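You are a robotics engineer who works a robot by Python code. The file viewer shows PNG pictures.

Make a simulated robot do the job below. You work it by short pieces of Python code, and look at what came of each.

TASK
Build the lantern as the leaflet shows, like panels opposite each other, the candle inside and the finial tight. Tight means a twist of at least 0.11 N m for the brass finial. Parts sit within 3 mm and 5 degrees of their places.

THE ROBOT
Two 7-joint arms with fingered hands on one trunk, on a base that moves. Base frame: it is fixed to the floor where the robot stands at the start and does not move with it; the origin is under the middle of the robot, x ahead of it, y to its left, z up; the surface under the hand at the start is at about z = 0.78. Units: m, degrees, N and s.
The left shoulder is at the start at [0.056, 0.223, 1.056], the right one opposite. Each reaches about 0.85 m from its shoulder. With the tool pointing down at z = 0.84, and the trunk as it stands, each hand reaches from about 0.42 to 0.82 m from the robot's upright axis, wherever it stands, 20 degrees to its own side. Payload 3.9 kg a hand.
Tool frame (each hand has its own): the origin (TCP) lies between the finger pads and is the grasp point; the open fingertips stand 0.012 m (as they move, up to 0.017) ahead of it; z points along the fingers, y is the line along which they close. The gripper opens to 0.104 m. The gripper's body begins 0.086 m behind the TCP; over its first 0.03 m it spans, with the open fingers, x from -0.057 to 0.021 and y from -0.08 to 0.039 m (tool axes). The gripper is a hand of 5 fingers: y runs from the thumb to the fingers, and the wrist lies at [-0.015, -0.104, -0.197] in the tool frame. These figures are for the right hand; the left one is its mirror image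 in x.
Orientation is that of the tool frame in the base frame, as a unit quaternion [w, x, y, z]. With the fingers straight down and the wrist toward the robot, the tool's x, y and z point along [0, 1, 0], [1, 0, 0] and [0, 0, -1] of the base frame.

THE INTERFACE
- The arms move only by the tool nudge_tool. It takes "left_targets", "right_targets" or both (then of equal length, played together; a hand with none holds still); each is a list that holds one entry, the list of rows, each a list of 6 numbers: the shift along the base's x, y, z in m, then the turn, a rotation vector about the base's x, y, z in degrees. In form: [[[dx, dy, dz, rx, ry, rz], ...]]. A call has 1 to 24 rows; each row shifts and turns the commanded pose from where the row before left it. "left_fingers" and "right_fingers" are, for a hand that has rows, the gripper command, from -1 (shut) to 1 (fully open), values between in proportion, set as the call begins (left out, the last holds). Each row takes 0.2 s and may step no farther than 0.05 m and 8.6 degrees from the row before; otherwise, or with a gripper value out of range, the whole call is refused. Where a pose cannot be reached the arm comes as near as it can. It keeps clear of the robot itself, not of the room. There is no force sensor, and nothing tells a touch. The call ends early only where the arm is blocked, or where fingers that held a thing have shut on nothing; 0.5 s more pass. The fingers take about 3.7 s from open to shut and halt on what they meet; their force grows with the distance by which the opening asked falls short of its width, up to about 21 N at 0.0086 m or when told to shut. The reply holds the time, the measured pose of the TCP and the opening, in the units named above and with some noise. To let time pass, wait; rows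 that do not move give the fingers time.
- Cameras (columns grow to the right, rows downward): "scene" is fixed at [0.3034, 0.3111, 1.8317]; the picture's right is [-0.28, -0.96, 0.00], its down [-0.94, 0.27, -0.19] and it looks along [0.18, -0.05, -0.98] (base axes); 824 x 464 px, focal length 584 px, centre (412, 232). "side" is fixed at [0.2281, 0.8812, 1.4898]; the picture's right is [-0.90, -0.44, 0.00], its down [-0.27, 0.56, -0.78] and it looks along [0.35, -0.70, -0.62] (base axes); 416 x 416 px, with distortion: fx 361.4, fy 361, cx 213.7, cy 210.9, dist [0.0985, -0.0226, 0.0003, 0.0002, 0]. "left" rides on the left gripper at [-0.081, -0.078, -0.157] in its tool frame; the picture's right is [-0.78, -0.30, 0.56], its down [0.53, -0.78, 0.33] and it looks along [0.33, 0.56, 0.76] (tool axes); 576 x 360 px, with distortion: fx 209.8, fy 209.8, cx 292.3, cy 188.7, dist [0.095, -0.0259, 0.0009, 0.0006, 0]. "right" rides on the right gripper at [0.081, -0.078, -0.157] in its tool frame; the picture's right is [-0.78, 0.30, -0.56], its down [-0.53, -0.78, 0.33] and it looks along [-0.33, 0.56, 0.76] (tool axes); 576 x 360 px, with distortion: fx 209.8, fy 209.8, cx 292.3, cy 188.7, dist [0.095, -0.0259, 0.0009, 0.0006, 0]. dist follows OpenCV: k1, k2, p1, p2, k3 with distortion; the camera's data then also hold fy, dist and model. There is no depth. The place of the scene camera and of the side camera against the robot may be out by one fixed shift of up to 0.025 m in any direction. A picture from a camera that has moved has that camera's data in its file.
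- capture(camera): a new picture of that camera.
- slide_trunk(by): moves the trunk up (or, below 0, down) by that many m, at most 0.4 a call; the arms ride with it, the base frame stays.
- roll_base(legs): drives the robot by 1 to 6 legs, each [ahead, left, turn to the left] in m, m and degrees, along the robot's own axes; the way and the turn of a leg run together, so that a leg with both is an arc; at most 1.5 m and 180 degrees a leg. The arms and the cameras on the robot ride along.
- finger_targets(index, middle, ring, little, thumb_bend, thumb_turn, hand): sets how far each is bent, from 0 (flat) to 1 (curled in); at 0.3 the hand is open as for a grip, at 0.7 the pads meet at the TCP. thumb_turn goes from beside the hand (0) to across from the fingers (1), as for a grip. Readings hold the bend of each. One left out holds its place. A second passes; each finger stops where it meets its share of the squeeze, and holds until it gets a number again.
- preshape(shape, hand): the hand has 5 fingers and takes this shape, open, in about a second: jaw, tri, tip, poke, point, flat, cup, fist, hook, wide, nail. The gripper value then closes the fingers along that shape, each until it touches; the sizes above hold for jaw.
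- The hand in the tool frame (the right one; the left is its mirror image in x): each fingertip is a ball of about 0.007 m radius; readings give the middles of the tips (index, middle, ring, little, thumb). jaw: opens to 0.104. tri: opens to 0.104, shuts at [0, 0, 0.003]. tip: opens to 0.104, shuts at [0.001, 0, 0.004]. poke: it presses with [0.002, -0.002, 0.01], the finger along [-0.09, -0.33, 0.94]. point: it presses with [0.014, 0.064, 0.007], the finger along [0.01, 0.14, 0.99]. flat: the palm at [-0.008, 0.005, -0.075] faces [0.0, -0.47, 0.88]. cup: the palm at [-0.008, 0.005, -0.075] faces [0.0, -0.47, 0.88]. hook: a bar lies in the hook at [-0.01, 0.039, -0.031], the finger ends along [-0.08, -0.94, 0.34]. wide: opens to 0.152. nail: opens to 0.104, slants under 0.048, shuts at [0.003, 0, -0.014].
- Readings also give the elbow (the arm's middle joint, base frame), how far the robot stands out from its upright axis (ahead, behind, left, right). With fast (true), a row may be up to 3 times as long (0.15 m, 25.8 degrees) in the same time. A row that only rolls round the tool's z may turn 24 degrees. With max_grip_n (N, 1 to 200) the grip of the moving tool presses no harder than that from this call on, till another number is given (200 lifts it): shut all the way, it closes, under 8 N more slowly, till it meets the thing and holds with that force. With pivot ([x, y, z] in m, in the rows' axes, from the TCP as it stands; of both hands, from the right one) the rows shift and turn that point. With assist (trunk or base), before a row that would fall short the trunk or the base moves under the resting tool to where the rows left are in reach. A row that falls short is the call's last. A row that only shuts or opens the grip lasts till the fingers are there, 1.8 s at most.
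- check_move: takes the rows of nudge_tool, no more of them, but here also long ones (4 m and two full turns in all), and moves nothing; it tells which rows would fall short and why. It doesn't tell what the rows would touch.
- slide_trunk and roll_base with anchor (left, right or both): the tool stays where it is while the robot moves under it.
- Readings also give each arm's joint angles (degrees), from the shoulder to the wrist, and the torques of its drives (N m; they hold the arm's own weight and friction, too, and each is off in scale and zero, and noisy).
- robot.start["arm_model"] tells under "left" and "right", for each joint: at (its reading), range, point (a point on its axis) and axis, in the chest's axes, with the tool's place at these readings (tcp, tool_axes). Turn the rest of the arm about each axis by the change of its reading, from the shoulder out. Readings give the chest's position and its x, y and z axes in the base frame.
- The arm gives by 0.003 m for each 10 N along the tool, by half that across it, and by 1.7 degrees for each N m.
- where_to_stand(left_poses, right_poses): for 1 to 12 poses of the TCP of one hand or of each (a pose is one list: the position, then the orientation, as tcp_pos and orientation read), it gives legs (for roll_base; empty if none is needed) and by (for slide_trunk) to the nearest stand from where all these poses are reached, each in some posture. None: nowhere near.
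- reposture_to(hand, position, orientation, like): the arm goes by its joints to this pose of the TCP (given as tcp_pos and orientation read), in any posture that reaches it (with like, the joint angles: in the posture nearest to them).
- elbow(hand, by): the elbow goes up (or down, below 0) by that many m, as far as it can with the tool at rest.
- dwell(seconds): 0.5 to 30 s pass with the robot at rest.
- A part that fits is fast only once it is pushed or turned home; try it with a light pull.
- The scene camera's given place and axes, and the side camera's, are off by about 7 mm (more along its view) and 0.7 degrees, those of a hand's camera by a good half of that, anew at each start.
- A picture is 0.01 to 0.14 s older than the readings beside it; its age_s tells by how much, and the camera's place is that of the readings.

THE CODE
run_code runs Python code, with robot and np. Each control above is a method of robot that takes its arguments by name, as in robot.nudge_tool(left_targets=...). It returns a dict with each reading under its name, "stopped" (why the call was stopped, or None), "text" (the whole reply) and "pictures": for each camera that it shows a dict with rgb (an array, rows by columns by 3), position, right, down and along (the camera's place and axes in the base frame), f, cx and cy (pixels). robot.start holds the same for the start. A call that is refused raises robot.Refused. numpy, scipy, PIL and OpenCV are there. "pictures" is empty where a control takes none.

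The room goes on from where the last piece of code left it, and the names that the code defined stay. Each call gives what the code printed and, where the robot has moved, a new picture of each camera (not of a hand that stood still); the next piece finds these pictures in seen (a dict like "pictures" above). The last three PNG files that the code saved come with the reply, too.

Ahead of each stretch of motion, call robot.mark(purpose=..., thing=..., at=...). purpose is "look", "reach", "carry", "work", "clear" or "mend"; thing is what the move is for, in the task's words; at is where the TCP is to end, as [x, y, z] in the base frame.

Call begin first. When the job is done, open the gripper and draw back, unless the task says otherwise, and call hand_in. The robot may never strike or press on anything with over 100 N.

Request:
begin()

```text
The code runs in /workdir/runs/start0.
time_s: 0.0
left_tcp_pos: [0.2989, 0.3894, 1.059]
left_orientation: [0.0, 0.708, 0.706, 0.0]
left_finger_gap: 0.1036
left_shape: jaw
left_bend: [0.3, 0.3, 0.3, 0.3, 0.3, 0.97]
left_fingertips: [[-0.0066, 0.0578, 0.0031], [0.0107, 0.0595, 0.0038], [0.0278, 0.0597, 0.0003], [0.0422, 0.0566, -0.0192], [0.0004, -0.0596, 0.0018]]
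left_joint angles: [65.8, 122.2, -22.1, 129.9, 114.3, -71.7, 24.2]
left_joint torques: [0.3, 6.22, 6.46, -3.76, -0.21, 0.56, 0.02]
left_elbow: [-0.0764, 0.5007, 1.1655]
right_tcp_pos: [0.4322, 0.0609, 1.1121]
right_orientation: [0.0, 0.707, 0.707, -0.001]
right_finger_gap: 0.1037
right_shape: jaw
right_bend: [0.3, 0.3, 0.3, 0.3, 0.3, 0.97]
right_fingertips: [[0.0057, 0.0582, 0.0032], [-0.0107, 0.0595, 0.0029], [-0.0282, 0.0587, 0.0001], [-0.043, 0.0574, -0.0192], [0.0002, -0.059, 0.0016]]
right_joint angles: [133.8, 8.5, -80.0, 94.3, -91.6, 99.7, -94.5]
right_joint torques: [13.48, 2.3, 4.82, -3.74, -0.8, -0.05, 0.02]
right_elbow: [0.3244, -0.252, 1.2425]
trunk travel left (down, up): [-0.179, 0.212]
robot x, y, heading: [0.0027, 0.0004, -0.0]
stands out: [0.508, 0.423, 0.584, 0.307]
chest position: [0.0171, 0.0019, 1.0615]
chest axes: [[0.9871, -0.0003, -0.1602], [0.0, 1.0, -0.002], [0.1602, 0.002, 0.9871]]
at 0 s; pictures: scene, right, left, side
```

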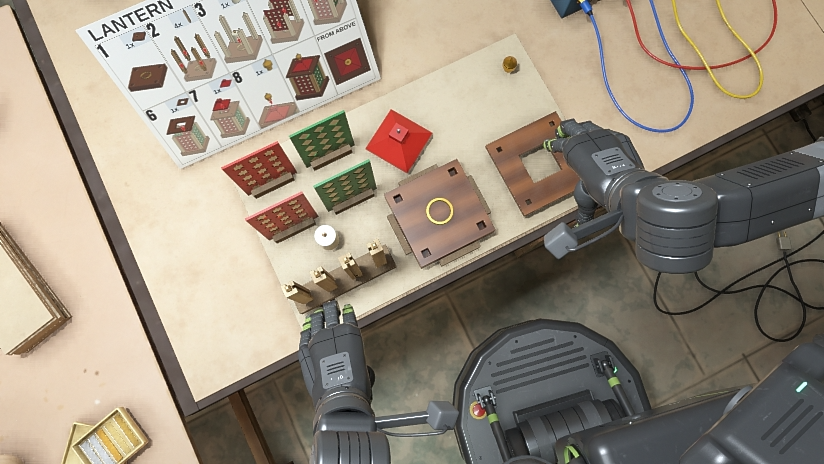

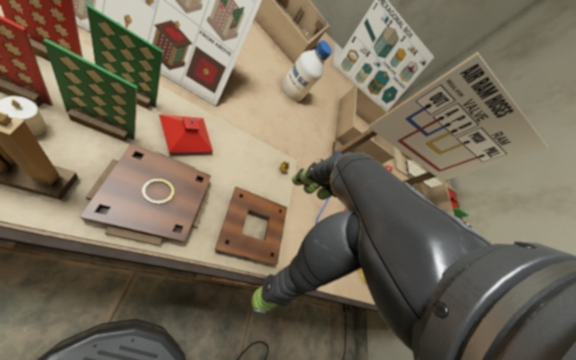

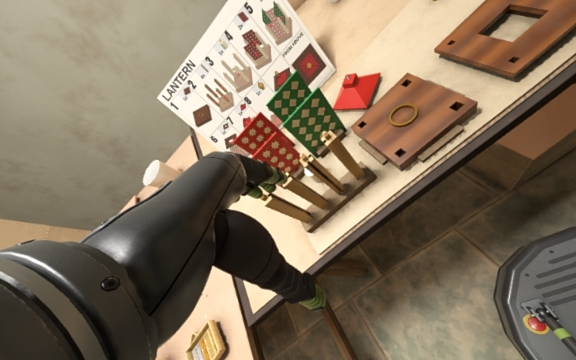

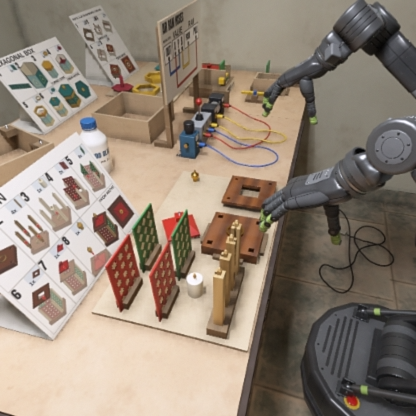

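```python
from PIL import Image
import cv2, os
print(os.getcwd())
S=robot.start
print(S.keys())
for k,p in S['pictures'].items():
    print(k,{a:(b if a!='rgb' else b.shape) for a,b in p.items()})
print(S['arm_model'])
def crop(p,box,s,name):
    im=Image.fromarray(p['rgb'] if isinstance(p,dict) else p).crop(box)
    im=im.resize((int(im.width*s),int(im.height*s)),Image.LANCZOS); im.save(name)
P=S['pictures']
crop(P['scene'],(70,0,390,175),4,'a.png')
crop(P['scene'],(210,90,450,320),5,'b.png')
crop(P['scene'],(360,30,600,280),5,'c.png')
```

```text
/workdir/runs/start0
dict_keys(['stopped', 'text', 'time_s', 'left_tcp_pos', 'left_orientation', 'left_finger_gap', 'left_shape', 'left_bend', 'left_fingertips', 'left_joint angles', 'left_joint torques', 'left_elbow', 'right_tcp_pos', 'right_orientation', 'right_finger_gap', 'right_shape', 'right_bend', 'right_fingertips', 'right_joint angles', 'right_joint torques', 'right_elbow', 'trunk travel left (down, up)', 'robot x, y, heading', 'stands out', 'chest position', 'chest axes', 'pictures', 'arm_model'])
scene {'position': array([0.3034, 0.3111, 1.8317]), 'right': array([-0.2778, -0.9607,  0.    ]), 'down': array([-0.9427,  0.2726, -0.1925]), 'along': array([ 0.1849, -0.0535, -0.9813]), 'f': 583.5, 'cx': 412.0, 'cy': 232.0, 'age_s': 0.073, 'rgb': (464, 824, 3)}
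right {'position': array([0.3536, 0.1429, 1.2695]), 'right': array([ 0.2969, -0.776 ,  0.5565]), 'down': array([-0.7769, -0.5351, -0.3318]), 'along': array([ 0.5552, -0.3339, -0.7617]), 'f': 209.8, 'cx': 292.3, 'cy': 188.7, 'fy': 209.8, 'dist': array([ 0.095 , -0.0259,  0.0009,  0.0006,  0.    ]), 'model': 'radial', 'age_s': 0.055, 'rgb': (360, 576, 3)}
left {'position': array([0.2221, 0.3086, 1.2152]), 'right': array([-0.2962, -0.7764, -0.5563]), 'down': array([-0.777 ,  0.5346, -0.3325]), 'along': array([ 0.5555,  0.3338, -0.7616]), 'f': 209.8, 'cx': 292.3, 'cy': 188.7, 'fy': 209.8, 'dist': array([ 0.095 , -0.0259,  0.0009,  0.0006,  0.    ]), 'model': 'radial', 'age_s': 0.035, 'rgb': (360, 576, 3)}
side {'position': array([0.2281, 0.8812, 1.4898]), 'right': array([-0.8971, -0.4418,  0.    ]), 'down': array([-0.2744,  0.5572, -0.7838]), 'along': array([ 0.3462, -0.7031, -0.6211]), 'f': 361.4, 'cx': 213.7, 'cy': 210.9, 'fy': 361.0, 'dist': array([ 0.0985, -0.0226,  0.0003,  0.0002,  0.    ]), 'model': 'radial', 'age_s': 0.074, 'rgb': (416, 416, 3)}
{'left': {'at': [65.82, 122.22, -22.06, 129.94, 114.33, -71.74, 24.21], 'range': [[-66.0, 170.0], [-23.0, 147.0], [-147.0, 147.0], [2.0, 144.0], [-164.0, 164.0], [-115.0, 115.0], [-172.0, 172.0]], 'point': [[0.0396, 0.1514, 0.0009], [0.0396, 0.221, 0.001], [-0.0082, 0.304, 0.0226], [-0.1064, 0.5019, 0.0874], [-0.0254, 0.4797, 0.1394], [0.1444, 0.3995, 0.2232], [0.1841, 0.3996, 0.1852]], 'axis': [[0.0003, -1.0, -0.002], [0.4095, -0.0017, 0.9123], [0.4867, -0.8454, -0.22], [0.5614, 0.4956, -0.6628], [-0.8256, 0.3901, -0.4076], [-0.2828, -0.9113, -0.2993], [-0.7223, -0.003, 0.6916]], 'slides': [False, False, False, False, False, False, False], 'tcp': [0.2791, 0.3852, 0.0453], 'tool_axes': [[-0.0008, 1.0, 0.0034], [0.987, 0.0003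, 0.1606], [0.1606, 0.0035, -0.987]]}, 'right': {'at': [133.79, 8.46, -80.03, 94.32, -91.65, 99.7, -94.47], 'range': [[-66.0, 170.0], [-23.0, 147.0], [-147.0, 147.0], [2.0, 144.0], [-164.0, 164.0], [-115.0, 115.0], [-172.0, 172.0]], 'point': [[0.0397, -0.1556, 0.0003], [0.0397, -0.2251, 0.0001], [0.1099, -0.2397, 0.0674], [0.2733, -0.2542, 0.2289], [0.2808, -0.1607, 0.2598], [0.2666, 0.0413, 0.2958], [0.3063, 0.0414, 0.2577]], 'axis': [[0.0003, -1.0, -0.002], [0.6922, 0.0016, -0.7217], [0.714, -0.1482, 0.6843], [-0.7, -0.1728, 0.6929], [-0.0693, 0.9821, 0.1749], [-0.6903, 0.0794, -0.7191], [0.7216, 0.0027, -0.6923]], 'slides': [False, False, False, False, False, False, False], 'tcp': [0.4011, 0.0569, 0.1178], 'tool_axes': [[-0.0009, 1.0, 0.0029], [0.9872, 0.0004, 0.1596], [0.1596, 0.003, -0.9872]]}}
at 0 s; pictures: a.png, b.png, c.png
```

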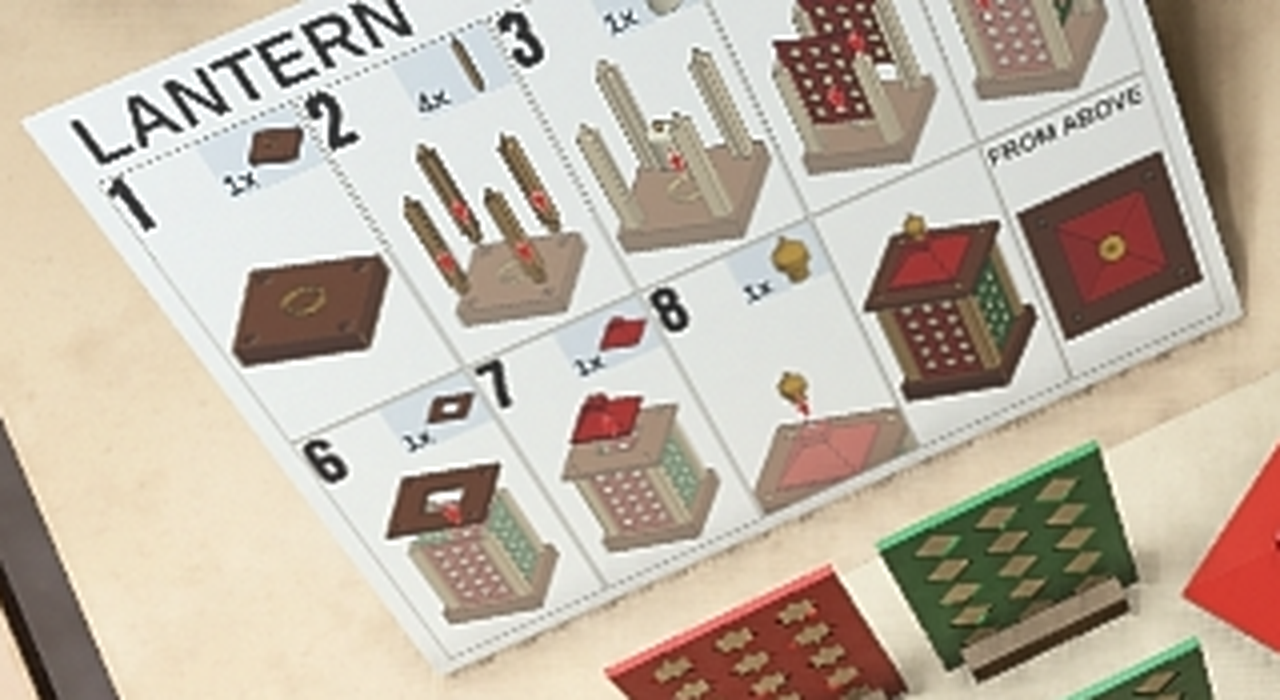

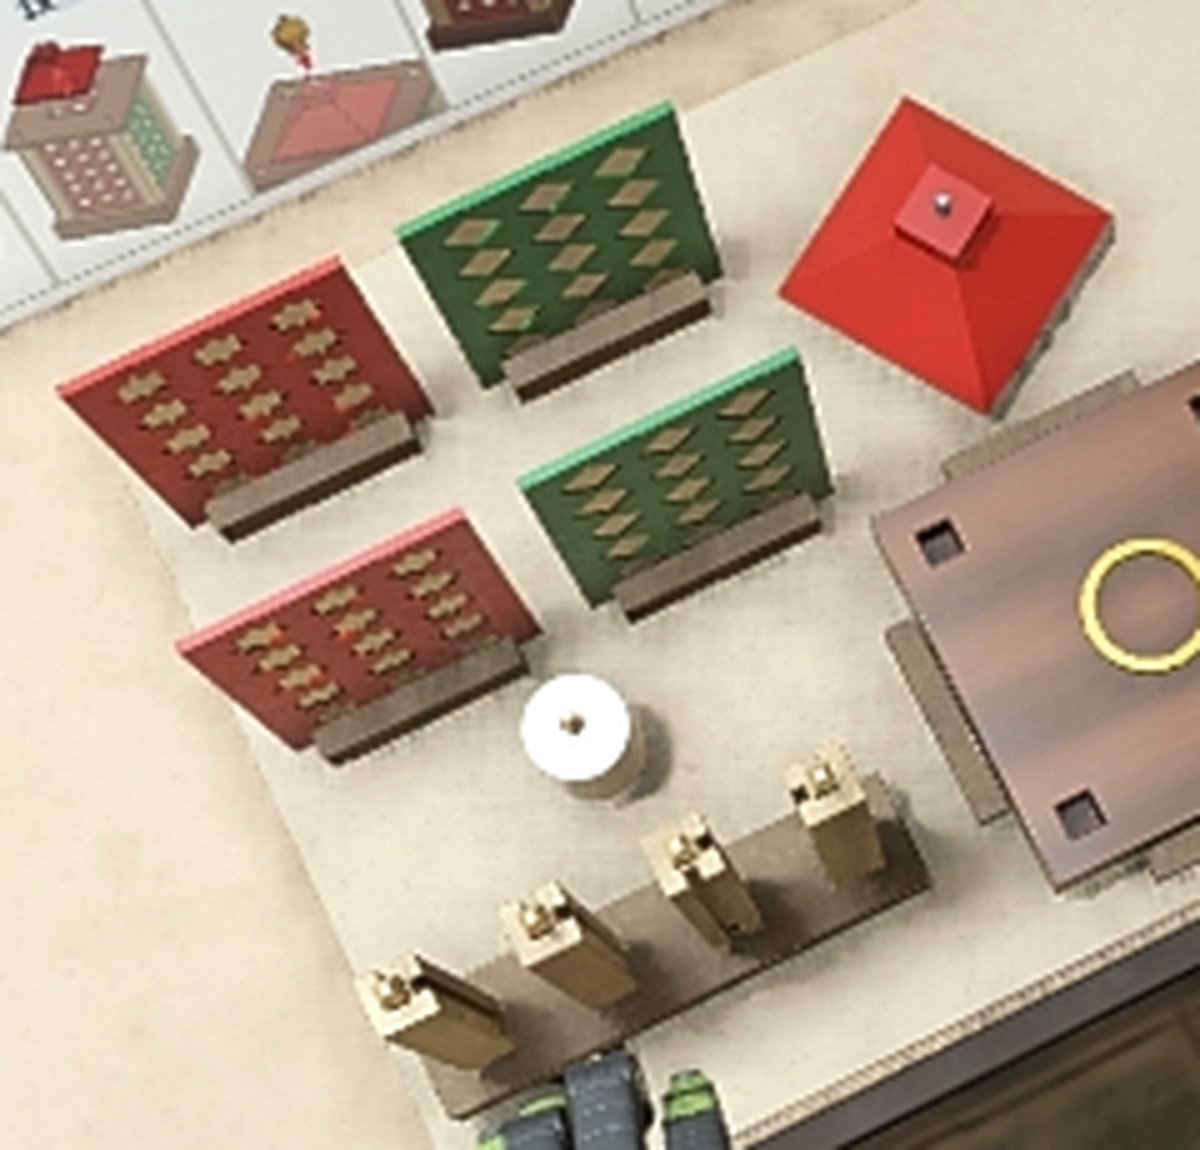

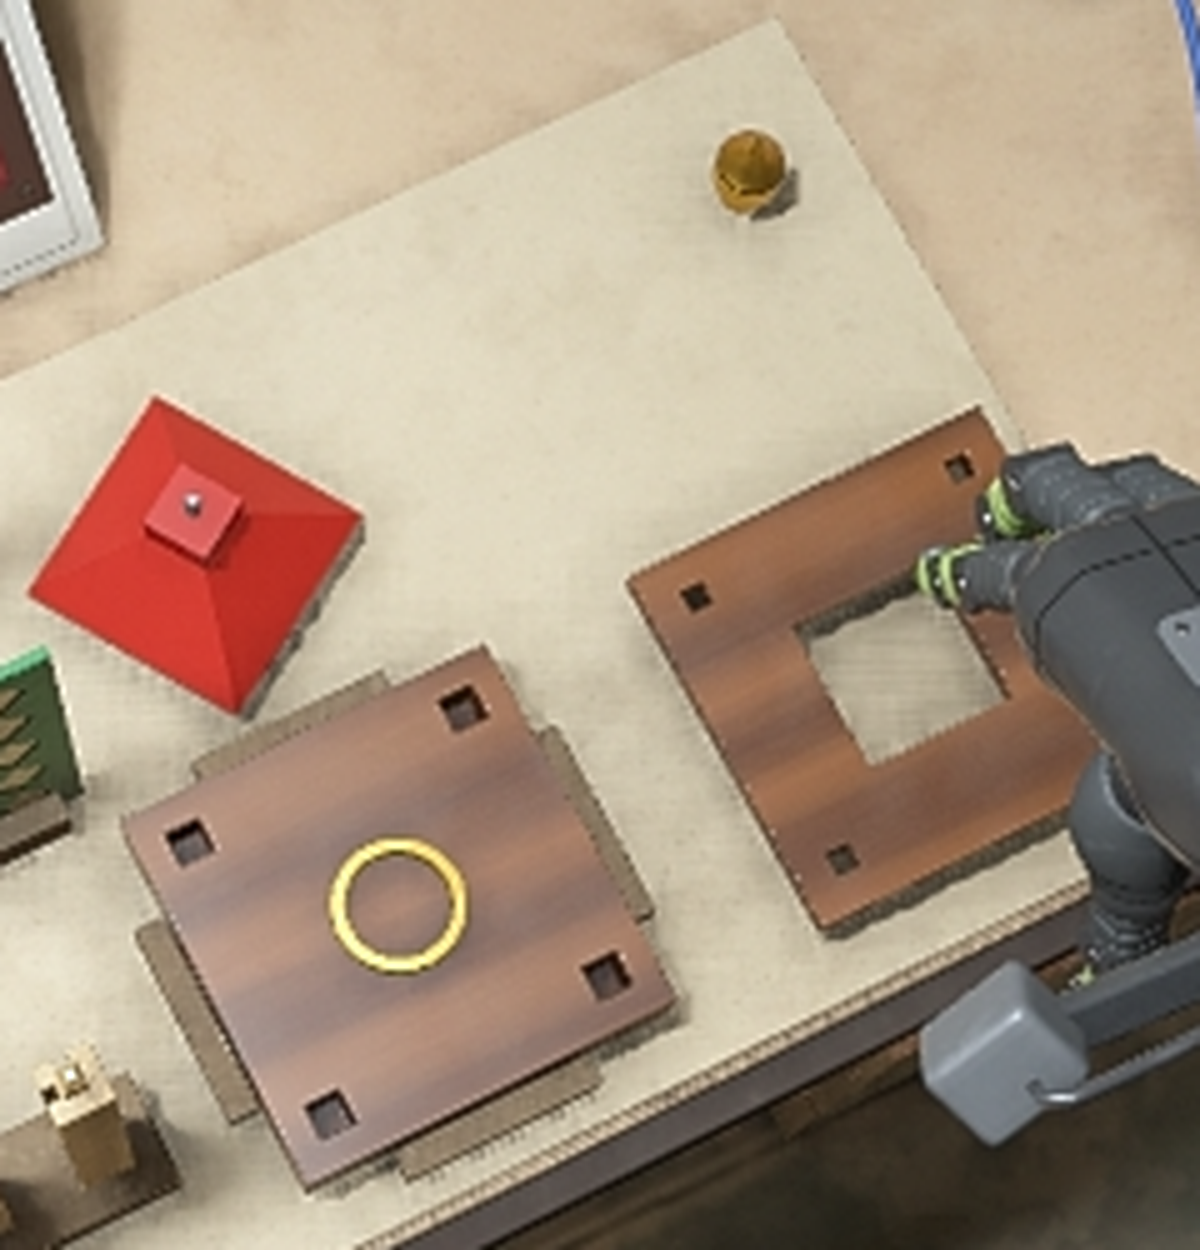

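```python
def avg(cam,n=8):
    ps=[robot.capture(camera=cam)['pictures'][cam] for i in range(n)]
    p=dict(ps[-1]); a=np.mean([q['rgb'].astype(float) for q in ps],0)
    p['rgb']=np.clip(a+0.5,0,255).astype(np.uint8); p['fl']=a
    for k in ['position','right','down','along']:
        p[k]=np.mean([q[k] for q in ps],0)
    p['sd']=np.std([q['rgb'].astype(float) for q in ps],0).mean()
    return p
import time
t=time.time()
A0={c:avg(c) for c in ['scene','side','left','right']}
print(time.time()-t,[A0[c]['sd'] for c in A0])
r=robot.capture(camera='left'); print(r['text'])
crop(A0['side'],(90,160,300,350),6,'a.png')
crop(A0['left'],(220,50,480,250),5,'b.png')
crop(A0['right'],(0,0,320,280),4,'c.png')
```

```text
13.763822555541992 [np.float64(0.6962629814669805), np.float64(0.6923367021383794), np.float64(5.052761664674695), np.float64(2.884150907348498)]
taken
at 0 s; pictures: a.png, b.png, c.png
```

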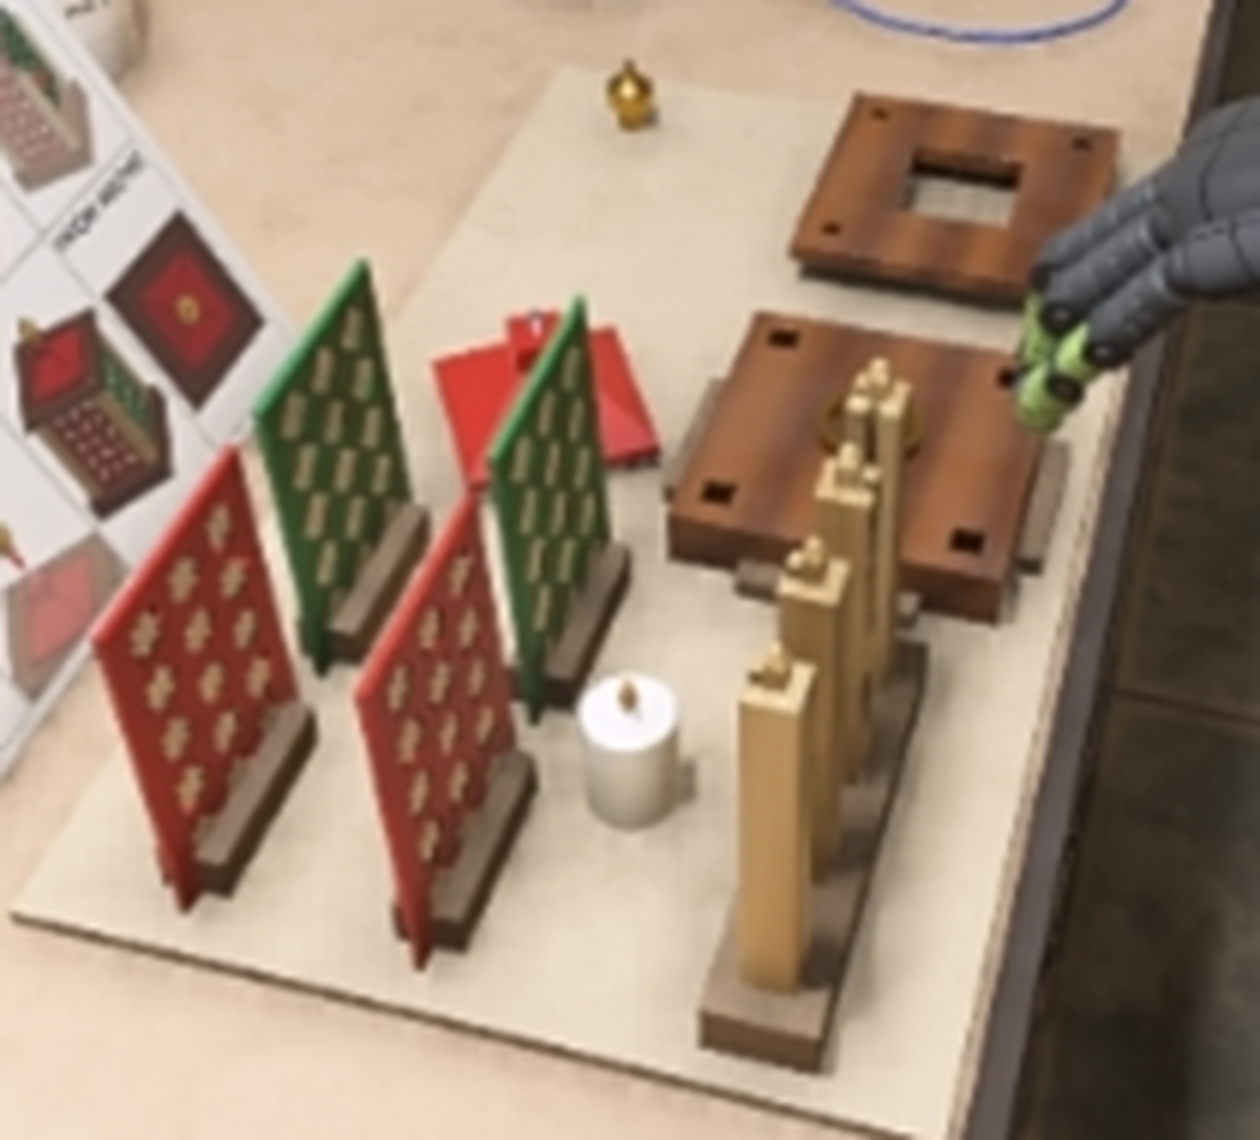

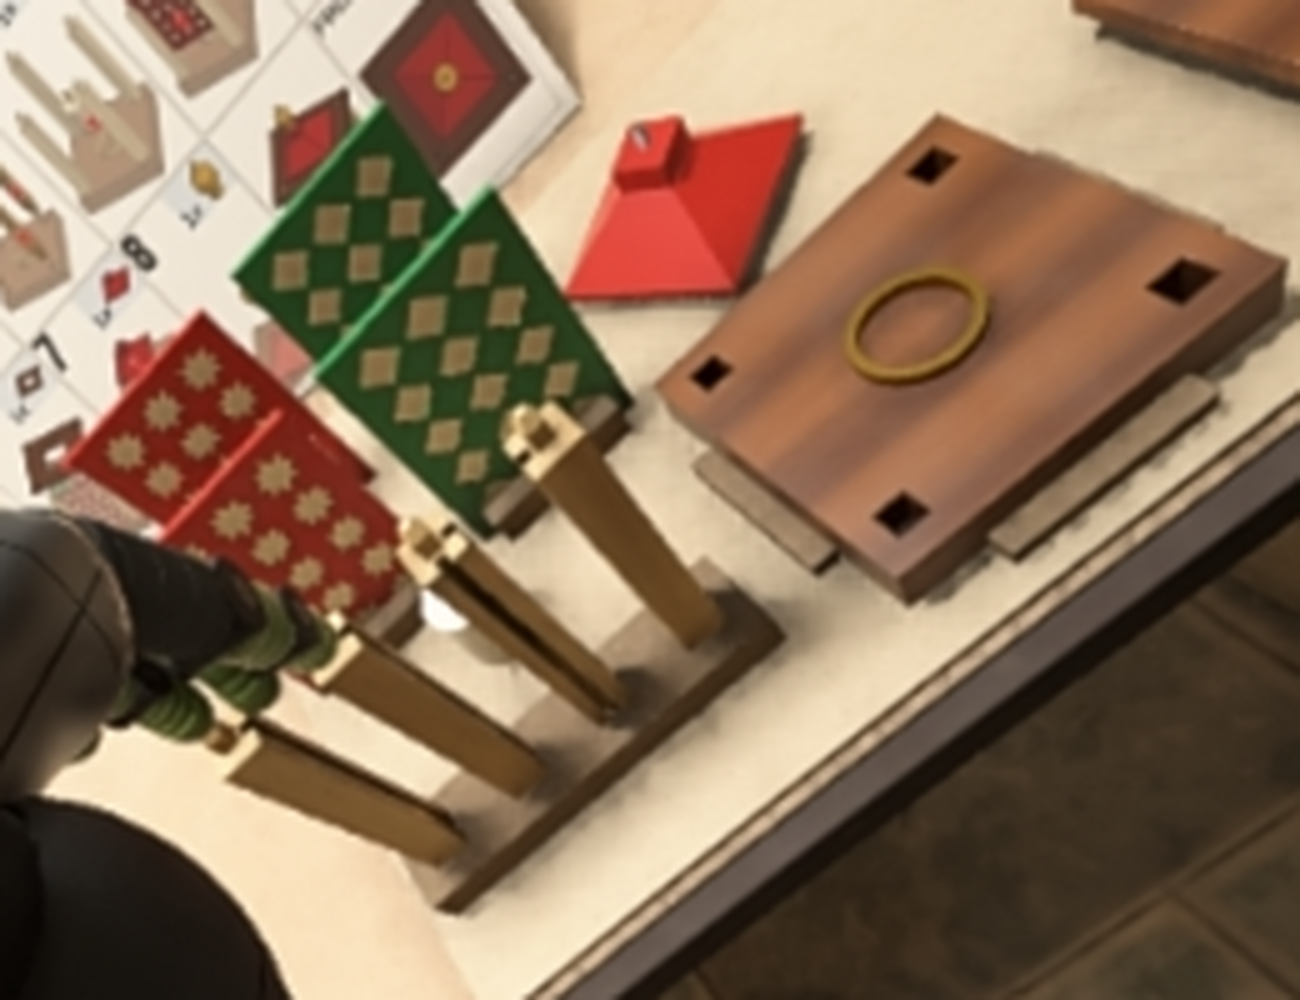

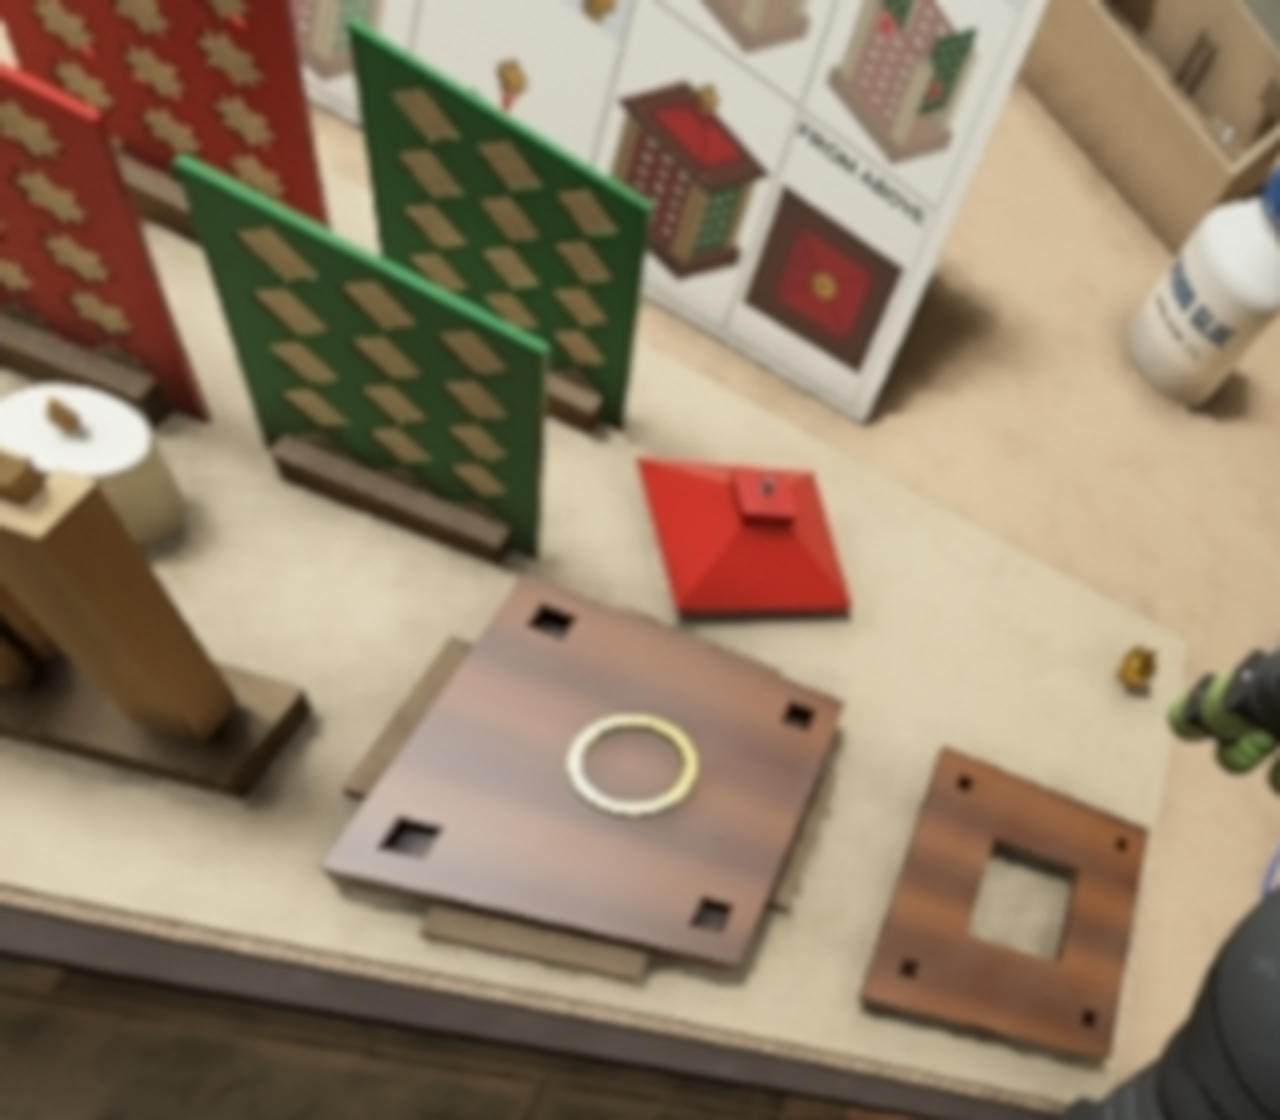

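```python
crop(A0['side'],(0,125,145,340),6,'a.png')
crop(A0['left'],(150,0,345,160),7,'b.png')
crop(A0['scene'],(275,230,400,320),11,'c.png')
```

```text
at 0 s; pictures: a.png, b.png, c.png
```

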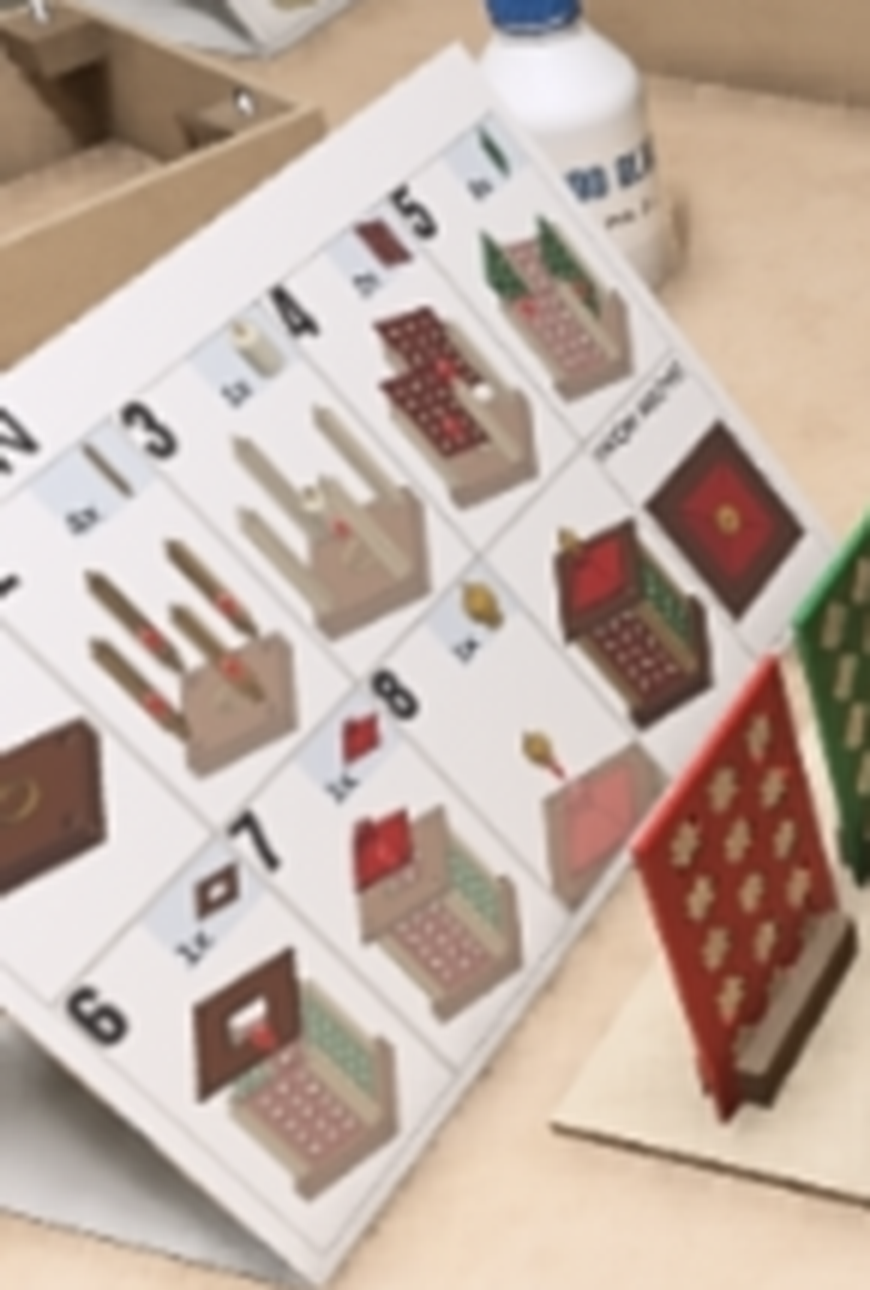

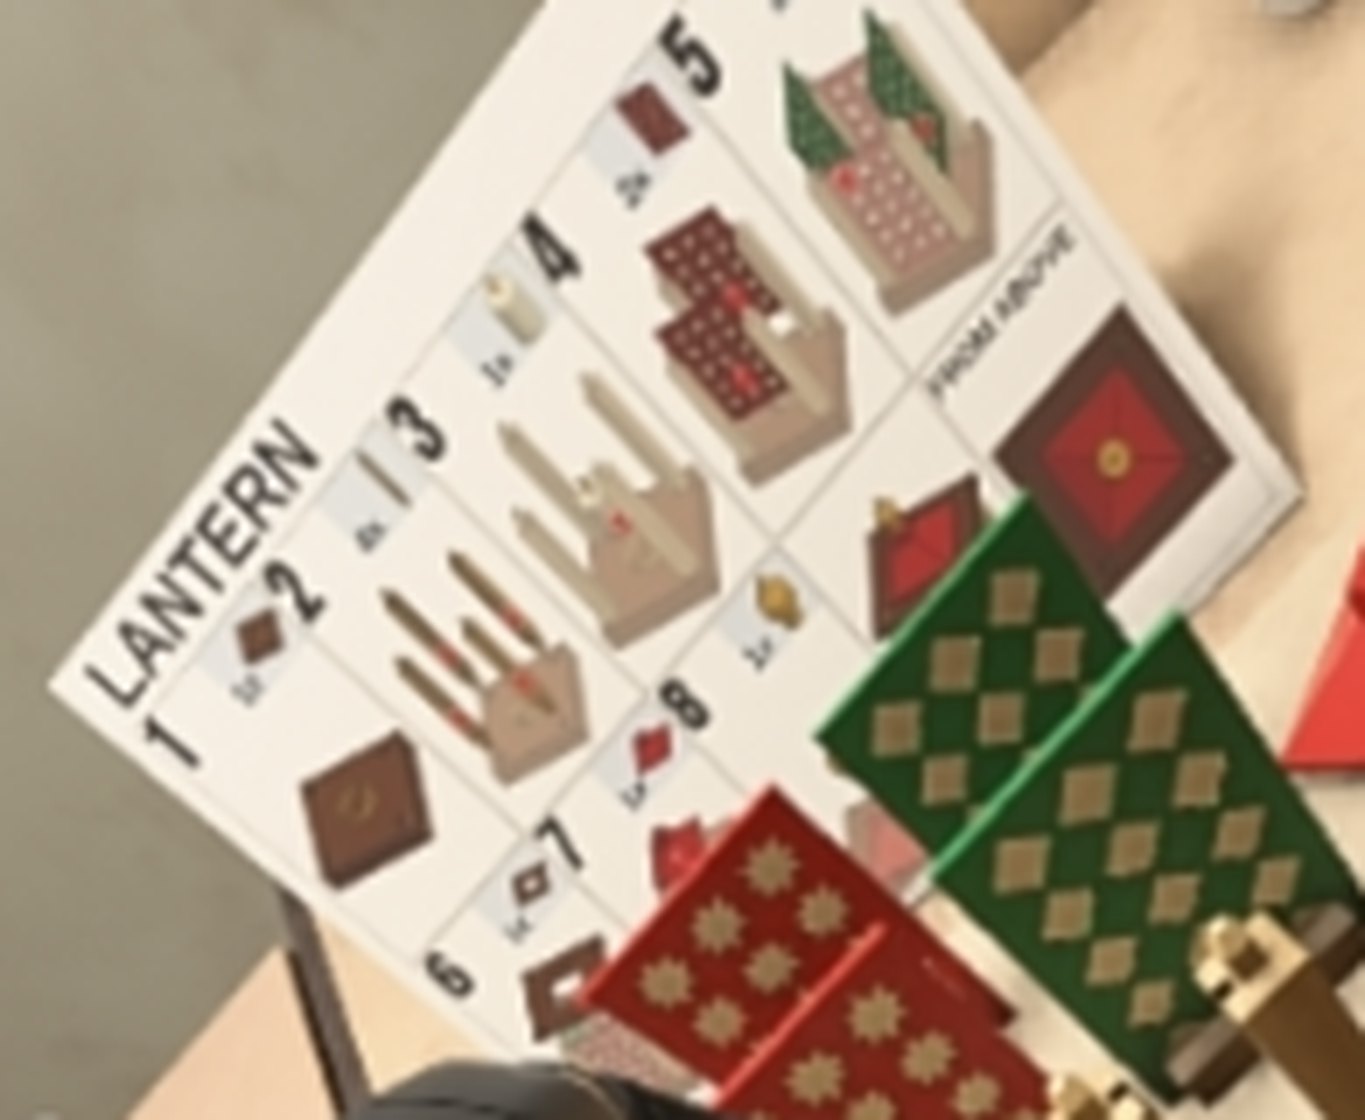

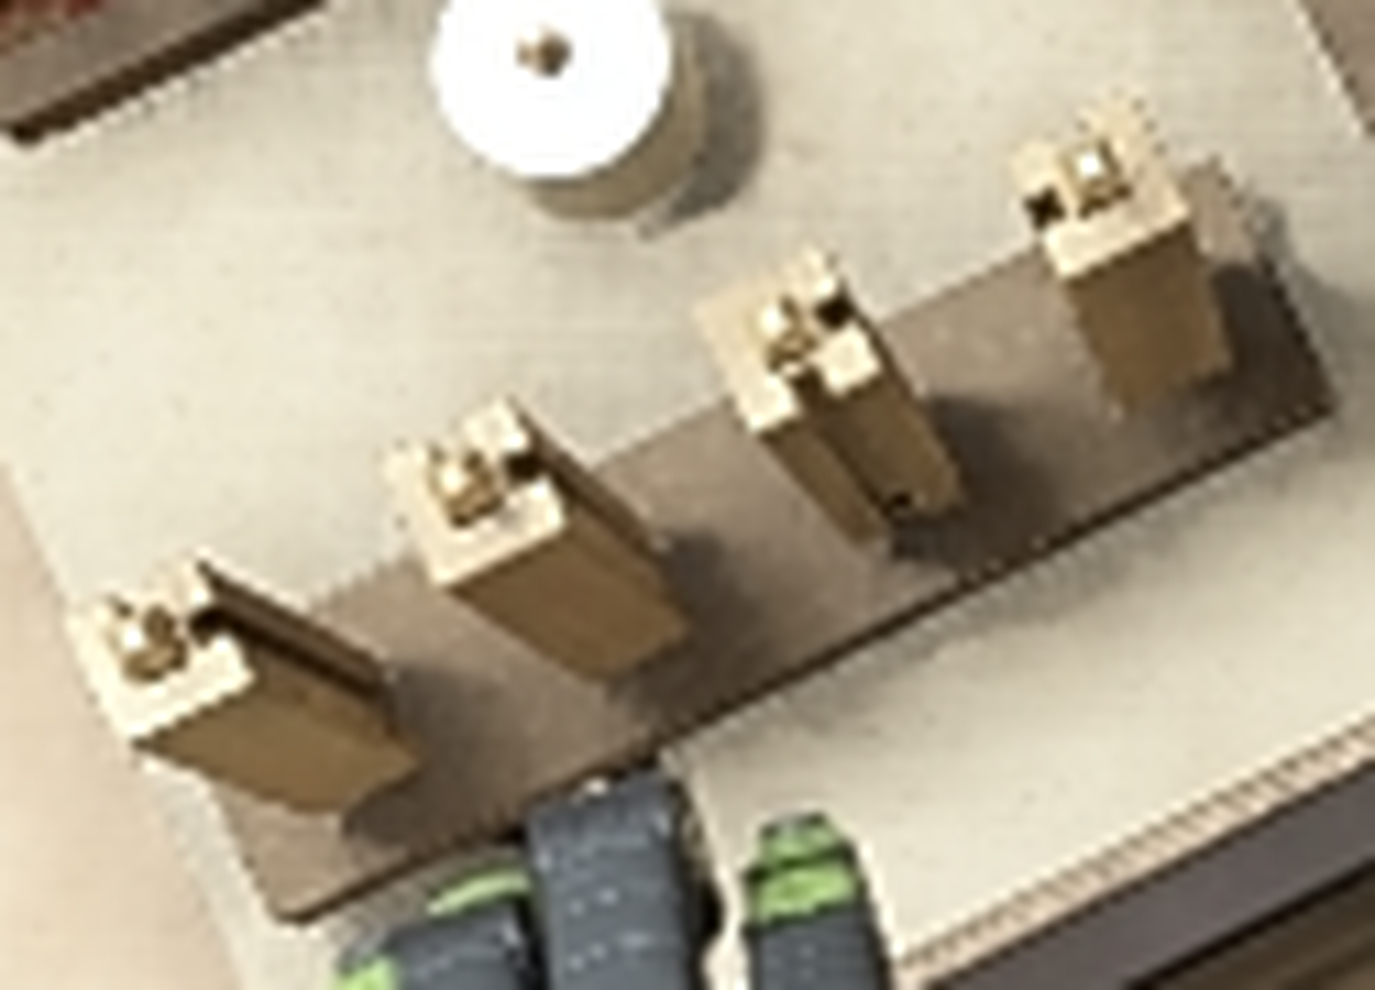

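```python
from scipy.spatial.transform import Rotation as Rot
from scipy.optimize import least_squares
np.set_printoptions(precision=4,suppress=True,linewidth=150)
def camR(p):
    M=np.array([p['right'],p['down'],p['along']]); U,_,V=np.linalg.svd(M); return U@V
def proj(p,X):
    X=np.atleast_2d(X); c=(X-p['position'])@camR(p).T
    x=c[:,0]/c[:,2]; y=c[:,1]/c[:,2]
    if 'dist' in p:
        k1,k2,p1,p2,k3=p['dist']; r2=x*x+y*y; g=1+k1*r2+k2*r2*r2+k3*r2**3
        x,y=x*g+2*p1*x*y+p2*(r2+2*x*x), y*g+p1*(r2+2*y*y)+2*p2*x*y
    return np.stack([p['f']*x+p['cx'],p.get('fy',p['f'])*y+p['cy']],1)
def ray(p,uv):
    xd=(uv[0]-p['cx'])/p['f']; yd=(uv[1]-p['cy'])/p.get('fy',p['f']); x,y=xd,yd
    if 'dist' in p:
        k1,k2,p1,p2,k3=p['dist']
        for i in range(30):
            r2=x*x+y*y; g=1+k1*r2+k2*r2*r2
            x,y=(xd-2*p1*x*y-p2*(r2+2*x*x))/g,(yd-p1*(r2+2*y*y)-2*p2*x*y)/g
    d=camR(p).T@np.array([x,y,1]); return d/np.linalg.norm(d)
def onz(p,uv,z):
    d=ray(p,uv); return p['position']+d*(z-p['position'][2])/d[2]
def tri(obs):
    A=np.zeros((3,3)); b=np.zeros(3)
    for p,uv in obs:
        d=ray(p,uv); M=np.eye(3)-np.outer(d,d); A+=M; b+=M@p['position']
    X=np.linalg.solve(A,b); return X,[proj(p,X)[0]-uv for p,uv in obs]
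def cv(x0,y0,s): return lambda x,y: np.array([x0+x/s,y0+y/s])
sc=cv(360,30,5); sb=cv(210,90,5); sp=cv(275,230,11); sd=cv(90,160,6); lf=cv(220,50,5); rt=cv(0,0,4)
OBS={
'hFL':dict(scene=sc(190,843),side=sd(717,491),left=lf(711,373),right=rt(552,621)),
'hFR':dict(scene=sc(463,708),side=sd(784,339),left=lf(931,165),right=rt(798,715)),
'hNR':dict(scene=sc(606,975),left=lf(1183,281),right=rt(712,914)),
'hNL':dict(scene=sc(330,1114),side=sd(966,541),left=lf(901,513),right=rt(410,836)),
'bFL':dict(scene=sc(123,818),side=sd(669,514),left=lf(656,386),right=rt(525,575)),
'bFR':dict(scene=sc(485,645),side=sd(757,311),left=lf(938,114),right=rt(843,704)),
'bNR':dict(scene=sc(673,1001),left=lf(1287,261),right=rt(740,964)),
'bNL':dict(scene=sc(304,1184),side=sd(1000,583),left=lf(898,577),right=rt(327,866)),
'tFL':dict(scene=sc(696,597),side=sd(831,229),right=rt(965,783)),
'tFR':dict(scene=sc(958,467),side=sd(880,114),right=rt(1121,844)),
'tNL':dict(scene=sc(842,858),right=rt(909,968)),
'tNR':dict(side=sd(1082,144),right=rt(1089,1018)),
'r1':dict(scene=sc(155,396),side=sd(432,360),right=rt(814,473)),
'r2':dict(scene=sc(363,515),side=sd(614,328),left=lf(802,115),right=rt(850,609)),
'r3':dict(scene=sc(238,713),side=sd(660,450),left=lf(735,292),right=rt(678,611)),
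'r4':dict(scene=sc(28,594),left=lf(566,297),right=rt(639,459)),
'stud':dict(scene=sc(193,501),side=sd(536,316),left=lf(636,130),right=rt(768,484)),
'g1L':dict(scene=sb(520,484),side=sd(494,460),left=lf(314,373),right=rt(180,160)),
'g1R':dict(scene=sb(797,350),side=sd(580,298),left=lf(492,188),right=rt(547,346)),
'g2L':dict(scene=sb(399,233),side=sd(259,412),left=lf(235,274),right=rt(352,22)),
'g2R':dict(scene=sb(669,104),side=sd(363,260),left=lf(384,101),right=rt(650,206)),
'r1L':dict(scene=sb(180,648),side=sd(362,694)),
'r1R':dict(scene=sb(460,511),side=sd(473,492),left=lf(279,410),right=rt(103,113)),
'r2L':dict(scene=sb(59,391),side=sd(97,637),left=lf(63,464)),
'r2R':dict(scene=sb(336,260),side=sd(233,449),left=lf(201,311)),
'p4':dict(scene=sp(1090,162),side=sd(879,362),left=lf(520,415)),
'p3':dict(scene=sp(778,318),side=sd(850,447),left=lf(412,525)),
'p2':dict(scene=sp(455,478),side=sd(813,540)),
'p1':dict(scene=sp(133,636),side=sd(776,648)),
'wick':dict(scene=sp(543,52),side=sd(628,688),right=rt(60,410)),
'fin':dict(scene=sc(752,145),side=sd(630,63),right=rt(1150,652)),
}
for k,o in OBS.items():
    X,e=tri([(A0[c],uv) for c,uv in o.items()]); print(k,X,np.round(np.array(e).ravel(),1))
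def adj(p,d):
    q=dict(p); R=camR(p); q['position']=p['position']+R.T@d[:3]
    R2=Rot.from_rotvec(d[3:]).as_matrix().T@R
    q['right'],q['down'],q['along']=R2; return q
cams=['scene','side','left','right']; keys=list(OBS)
X0=np.array([tri([(A0[c],uv) for c,uv in OBS[k].items()])[0] for k in keys])
sig={'scene':[.015]*3+[.012]*3,'side':[.015]*3+[.012]*3,'left':[.003]*3+[.006]*3,'right':[.003]*3+[.006]*3}
def res(v):
    C={c:adj(A0[c],v[6*i:6*i+6]) for i,c in enumerate(cams)}; X=v[24:].reshape(-1,3); r=[]
    for c in cams:
        idx=[i for i,k in enumerate(keys) if c in OBS[k]]
        r.append(((proj(C[c],X[idx])-np.array([OBS[keys[i]][c] for i in idx]))/0.35).ravel())
    r.append(v[:24]/np.concatenate([sig[c] for c in cams])); return np.concatenate(r)
s=least_squares(res,np.r_[np.zeros(24),X0.ravel()],loss='soft_l1')
print(s.x[:24].reshape(4,6),np.sqrt(np.mean(s.fun**2)))
PT=dict(zip(keys,s.x[24:].reshape(-1,3)))
for k in keys: print(k,PT[k])
CAL={c:s.x[6*i:6*i+6] for i,c in enumerate(cams)}
```

```text
hFL [0.5468 0.2641 0.8277] [ 1.3  5.7 -0.8  2.2  1.6 -4.2  1.3 -3.5]
hFR [0.5669 0.1569 0.8282] [ 1.3  5.9 -1.4  2.   2.2 -4.9  1.3 -2.7]
hNR [0.4686 0.133  0.7995] [ 0.2  3.9  0.7  0.2  3.1 -3.4]
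hNL [0.4388 0.244  0.829 ] [ 1.5  6.3 -1.3  1.6  2.2 -4.7  0.8 -3.8]
bFL [0.5612 0.2846 0.8258] [ 1.4  6.5 -1.3  2.1  1.4 -4.1  1.7 -3.5]
bFR [0.5879 0.1421 0.8266] [ 1.4  5.8 -1.2  2.2  2.2 -4.8  1.5 -3. ]
bNR [0.4534 0.1109 0.7988] [ 1.   3.4  0.9  0.4  2.3 -3.7]
bNL [0.4182 0.258  0.826 ] [ 2.2  6.1 -1.5  1.5  2.1 -4.4 -0.3 -4.1]
tFL [0.5837 0.0628 0.8311] [ 2.3  4.9 -0.9  0.6  2.1 -2.9]
tFR [ 0.6029 -0.042   0.8335] [ 2.2  5.4 -1.1  0.6  2.1 -2.6]
tNL [0.5172 0.0016 0.6608] [-1.2  1.1  1.2 -0.1]
tNR [ 0.4882 -0.0564  0.841 ] [ 0.3  0.1  0.2 -0.4]
r1 [0.7193 0.2269 0.8147] [ 2.2  4.3 -0.6  1.2  2.5 -2.9]
r2 [0.6529 0.1683 0.811 ] [ 1.2  5.6 -1.   2.4  1.8 -4.1  1.7 -3. ]
r3 [0.5933 0.2336 0.8085] [ 1.1  5.9 -1.2  2.1  1.8 -4.3  1.2 -2.9]
r4 [0.6725 0.2981 0.7873] [-1.6  2.9  1.1 -0.1  2.6 -1.5]
stud [0.6566 0.2317 0.8632] [ 0.9  5.6 -1.1  2.5  1.8 -4.1  1.8 -3.4]
g1L [0.5736 0.3922 0.9418] [ 0.9  6.3 -0.9  2.2  1.2 -3.4  2.9 -5.1]
g1R [0.5925 0.2963 0.9415] [ 1.   5.8 -1.2  2.8  1.2 -5.2  1.8 -3.6]
g2L [0.6659 0.4091 0.9413] [ 0.7  5.8 -0.7  2.8  0.4 -3.3  3.5 -3.8]
g2R [0.6847 0.3139 0.9415] [ 1.1  5.4 -1.   2.9  0.7 -3.9  2.5 -3.6]
r1L [0.5574 0.504  0.9445] [ 1.4  2.  -1.9 -0.6]
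r1R [0.5705 0.4118 0.9426] [ 1.2  5.9 -1.   2.6  1.1 -3.9  1.5 -5.1]
r2L [0.6455 0.5265 0.9446] [-0.9  5.  -1.1  2.1  0.2 -4.6]
r2R [0.664  0.4306 0.9435] [ 0.2  4.6 -1.6  1.9  0.  -4.5]
p4 [0.4511 0.326  0.985 ] [ 0.2  6.2 -1.9  2.2  0.4 -7.6]
p3 [0.4422 0.3707 0.9844] [ 0.8  6.2 -1.8  2.  -0.2 -6.6]
p2 [0.4372 0.4145 0.9883] [ 1.6  2.9 -2.3 -0.7]
p1 [0.4289 0.4606 0.9859] [ 1.7  3.1 -2.6 -0.8]
wick [0.5149 0.4001 0.859 ] [ 2.5  4.4 -0.5  0.7  4.3 -4.6]
fin [ 0.7375 -0.0054  0.8469] [ 2.2  5.2 -1.   1.2  2.6 -2.6]
[[-0.0029  0.0106 -0.0124 -0.0024  0.0023 -0.0019]
 [ 0.0027  0.0118 -0.0026 -0.0062 -0.0098  0.0014]
 [ 0.002  -0.0015 -0.001  -0.0042  0.0026  0.0023]
 [-0.0017 -0.0015 -0.0001  0.0012  0.0037  0.0043]] 0.647174657598949
hFL [0.5496 0.2673 0.8118]
hFR [0.5708 0.1572 0.8114]
hNR [0.4608 0.1358 0.81  ]
hNL [0.4396 0.2465 0.8116]
bFL [0.5641 0.2884 0.8103]
bFR [0.5921 0.1419 0.8098]
bNR [0.4457 0.1144 0.8098]
bNL [0.4189 0.2606 0.8077]
tFL [0.5897 0.0604 0.8063]
tFR [ 0.6112 -0.05    0.8055]
tNL [0.4806 0.0379 0.8007]
tNR [ 0.5001 -0.0716  0.8052]
r1 [0.7259 0.2313 0.796 ]
r2 [0.6585 0.1689 0.7943]
r3 [0.5975 0.2359 0.7919]
r4 [0.6639 0.2982 0.7939]
stud [0.6612 0.234  0.849 ]
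g1L [0.5754 0.3981 0.9312]
g1R [0.5951 0.3002 0.9302]
g2L [0.6688 0.4154 0.9317]
g2R [0.6883 0.3183 0.9311]
r1L [0.5532 0.5155 0.9312]
r1R [0.5732 0.418  0.9315]
r2L [0.6467 0.5343 0.9328]
r2R [0.6657 0.4369 0.931 ]
p4 [0.4499 0.3298 0.9722]
p3 [0.4409 0.3757 0.9717]
p2 [0.4319 0.4237 0.9736]
p1 [0.423  0.471  0.9725]
wick [0.5154 0.4091 0.8436]
fin [ 0.7484 -0.0098  0.8238]
at 0 s; pictures: none, as the robot has not moved
```

```python
for i in range(4):
    r=robot.capture(camera='left'); p=r['pictures']['left']; print(p['position'],p['along'],p['age_s'])
print(r.keys())
crop(A0['side'],(250,0,416,260),5,'a.png')
crop(A0['left'],(130,130,350,330),5,'b.png')
# rectified leaflet step 2 from the scene camera
crop(A0['scene'],(160,0,280,90),11,'c.png')
import scipy; print(scipy.__version__, cv2.__version__, os.cpu_count())
print([m for m in dir(robot) if not m.startswith('_')])
```

```text
[0.2221 0.3086 1.2152] [ 0.5555  0.3338 -0.7616] 0.035
[0.2221 0.3086 1.2152] [ 0.5555  0.3338 -0.7616] 0.035
[0.2221 0.3086 1.2152] [ 0.5555  0.3338 -0.7616] 0.035
[0.2221 0.3086 1.2152] [ 0.5555  0.3338 -0.7616] 0.035
dict_keys(['stopped', 'text', 'taken', 'pictures'])
1.16.1 4.12.0 2
['Refused', 'start']
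at 0 s; pictures: a.png, b.png, c.png
```

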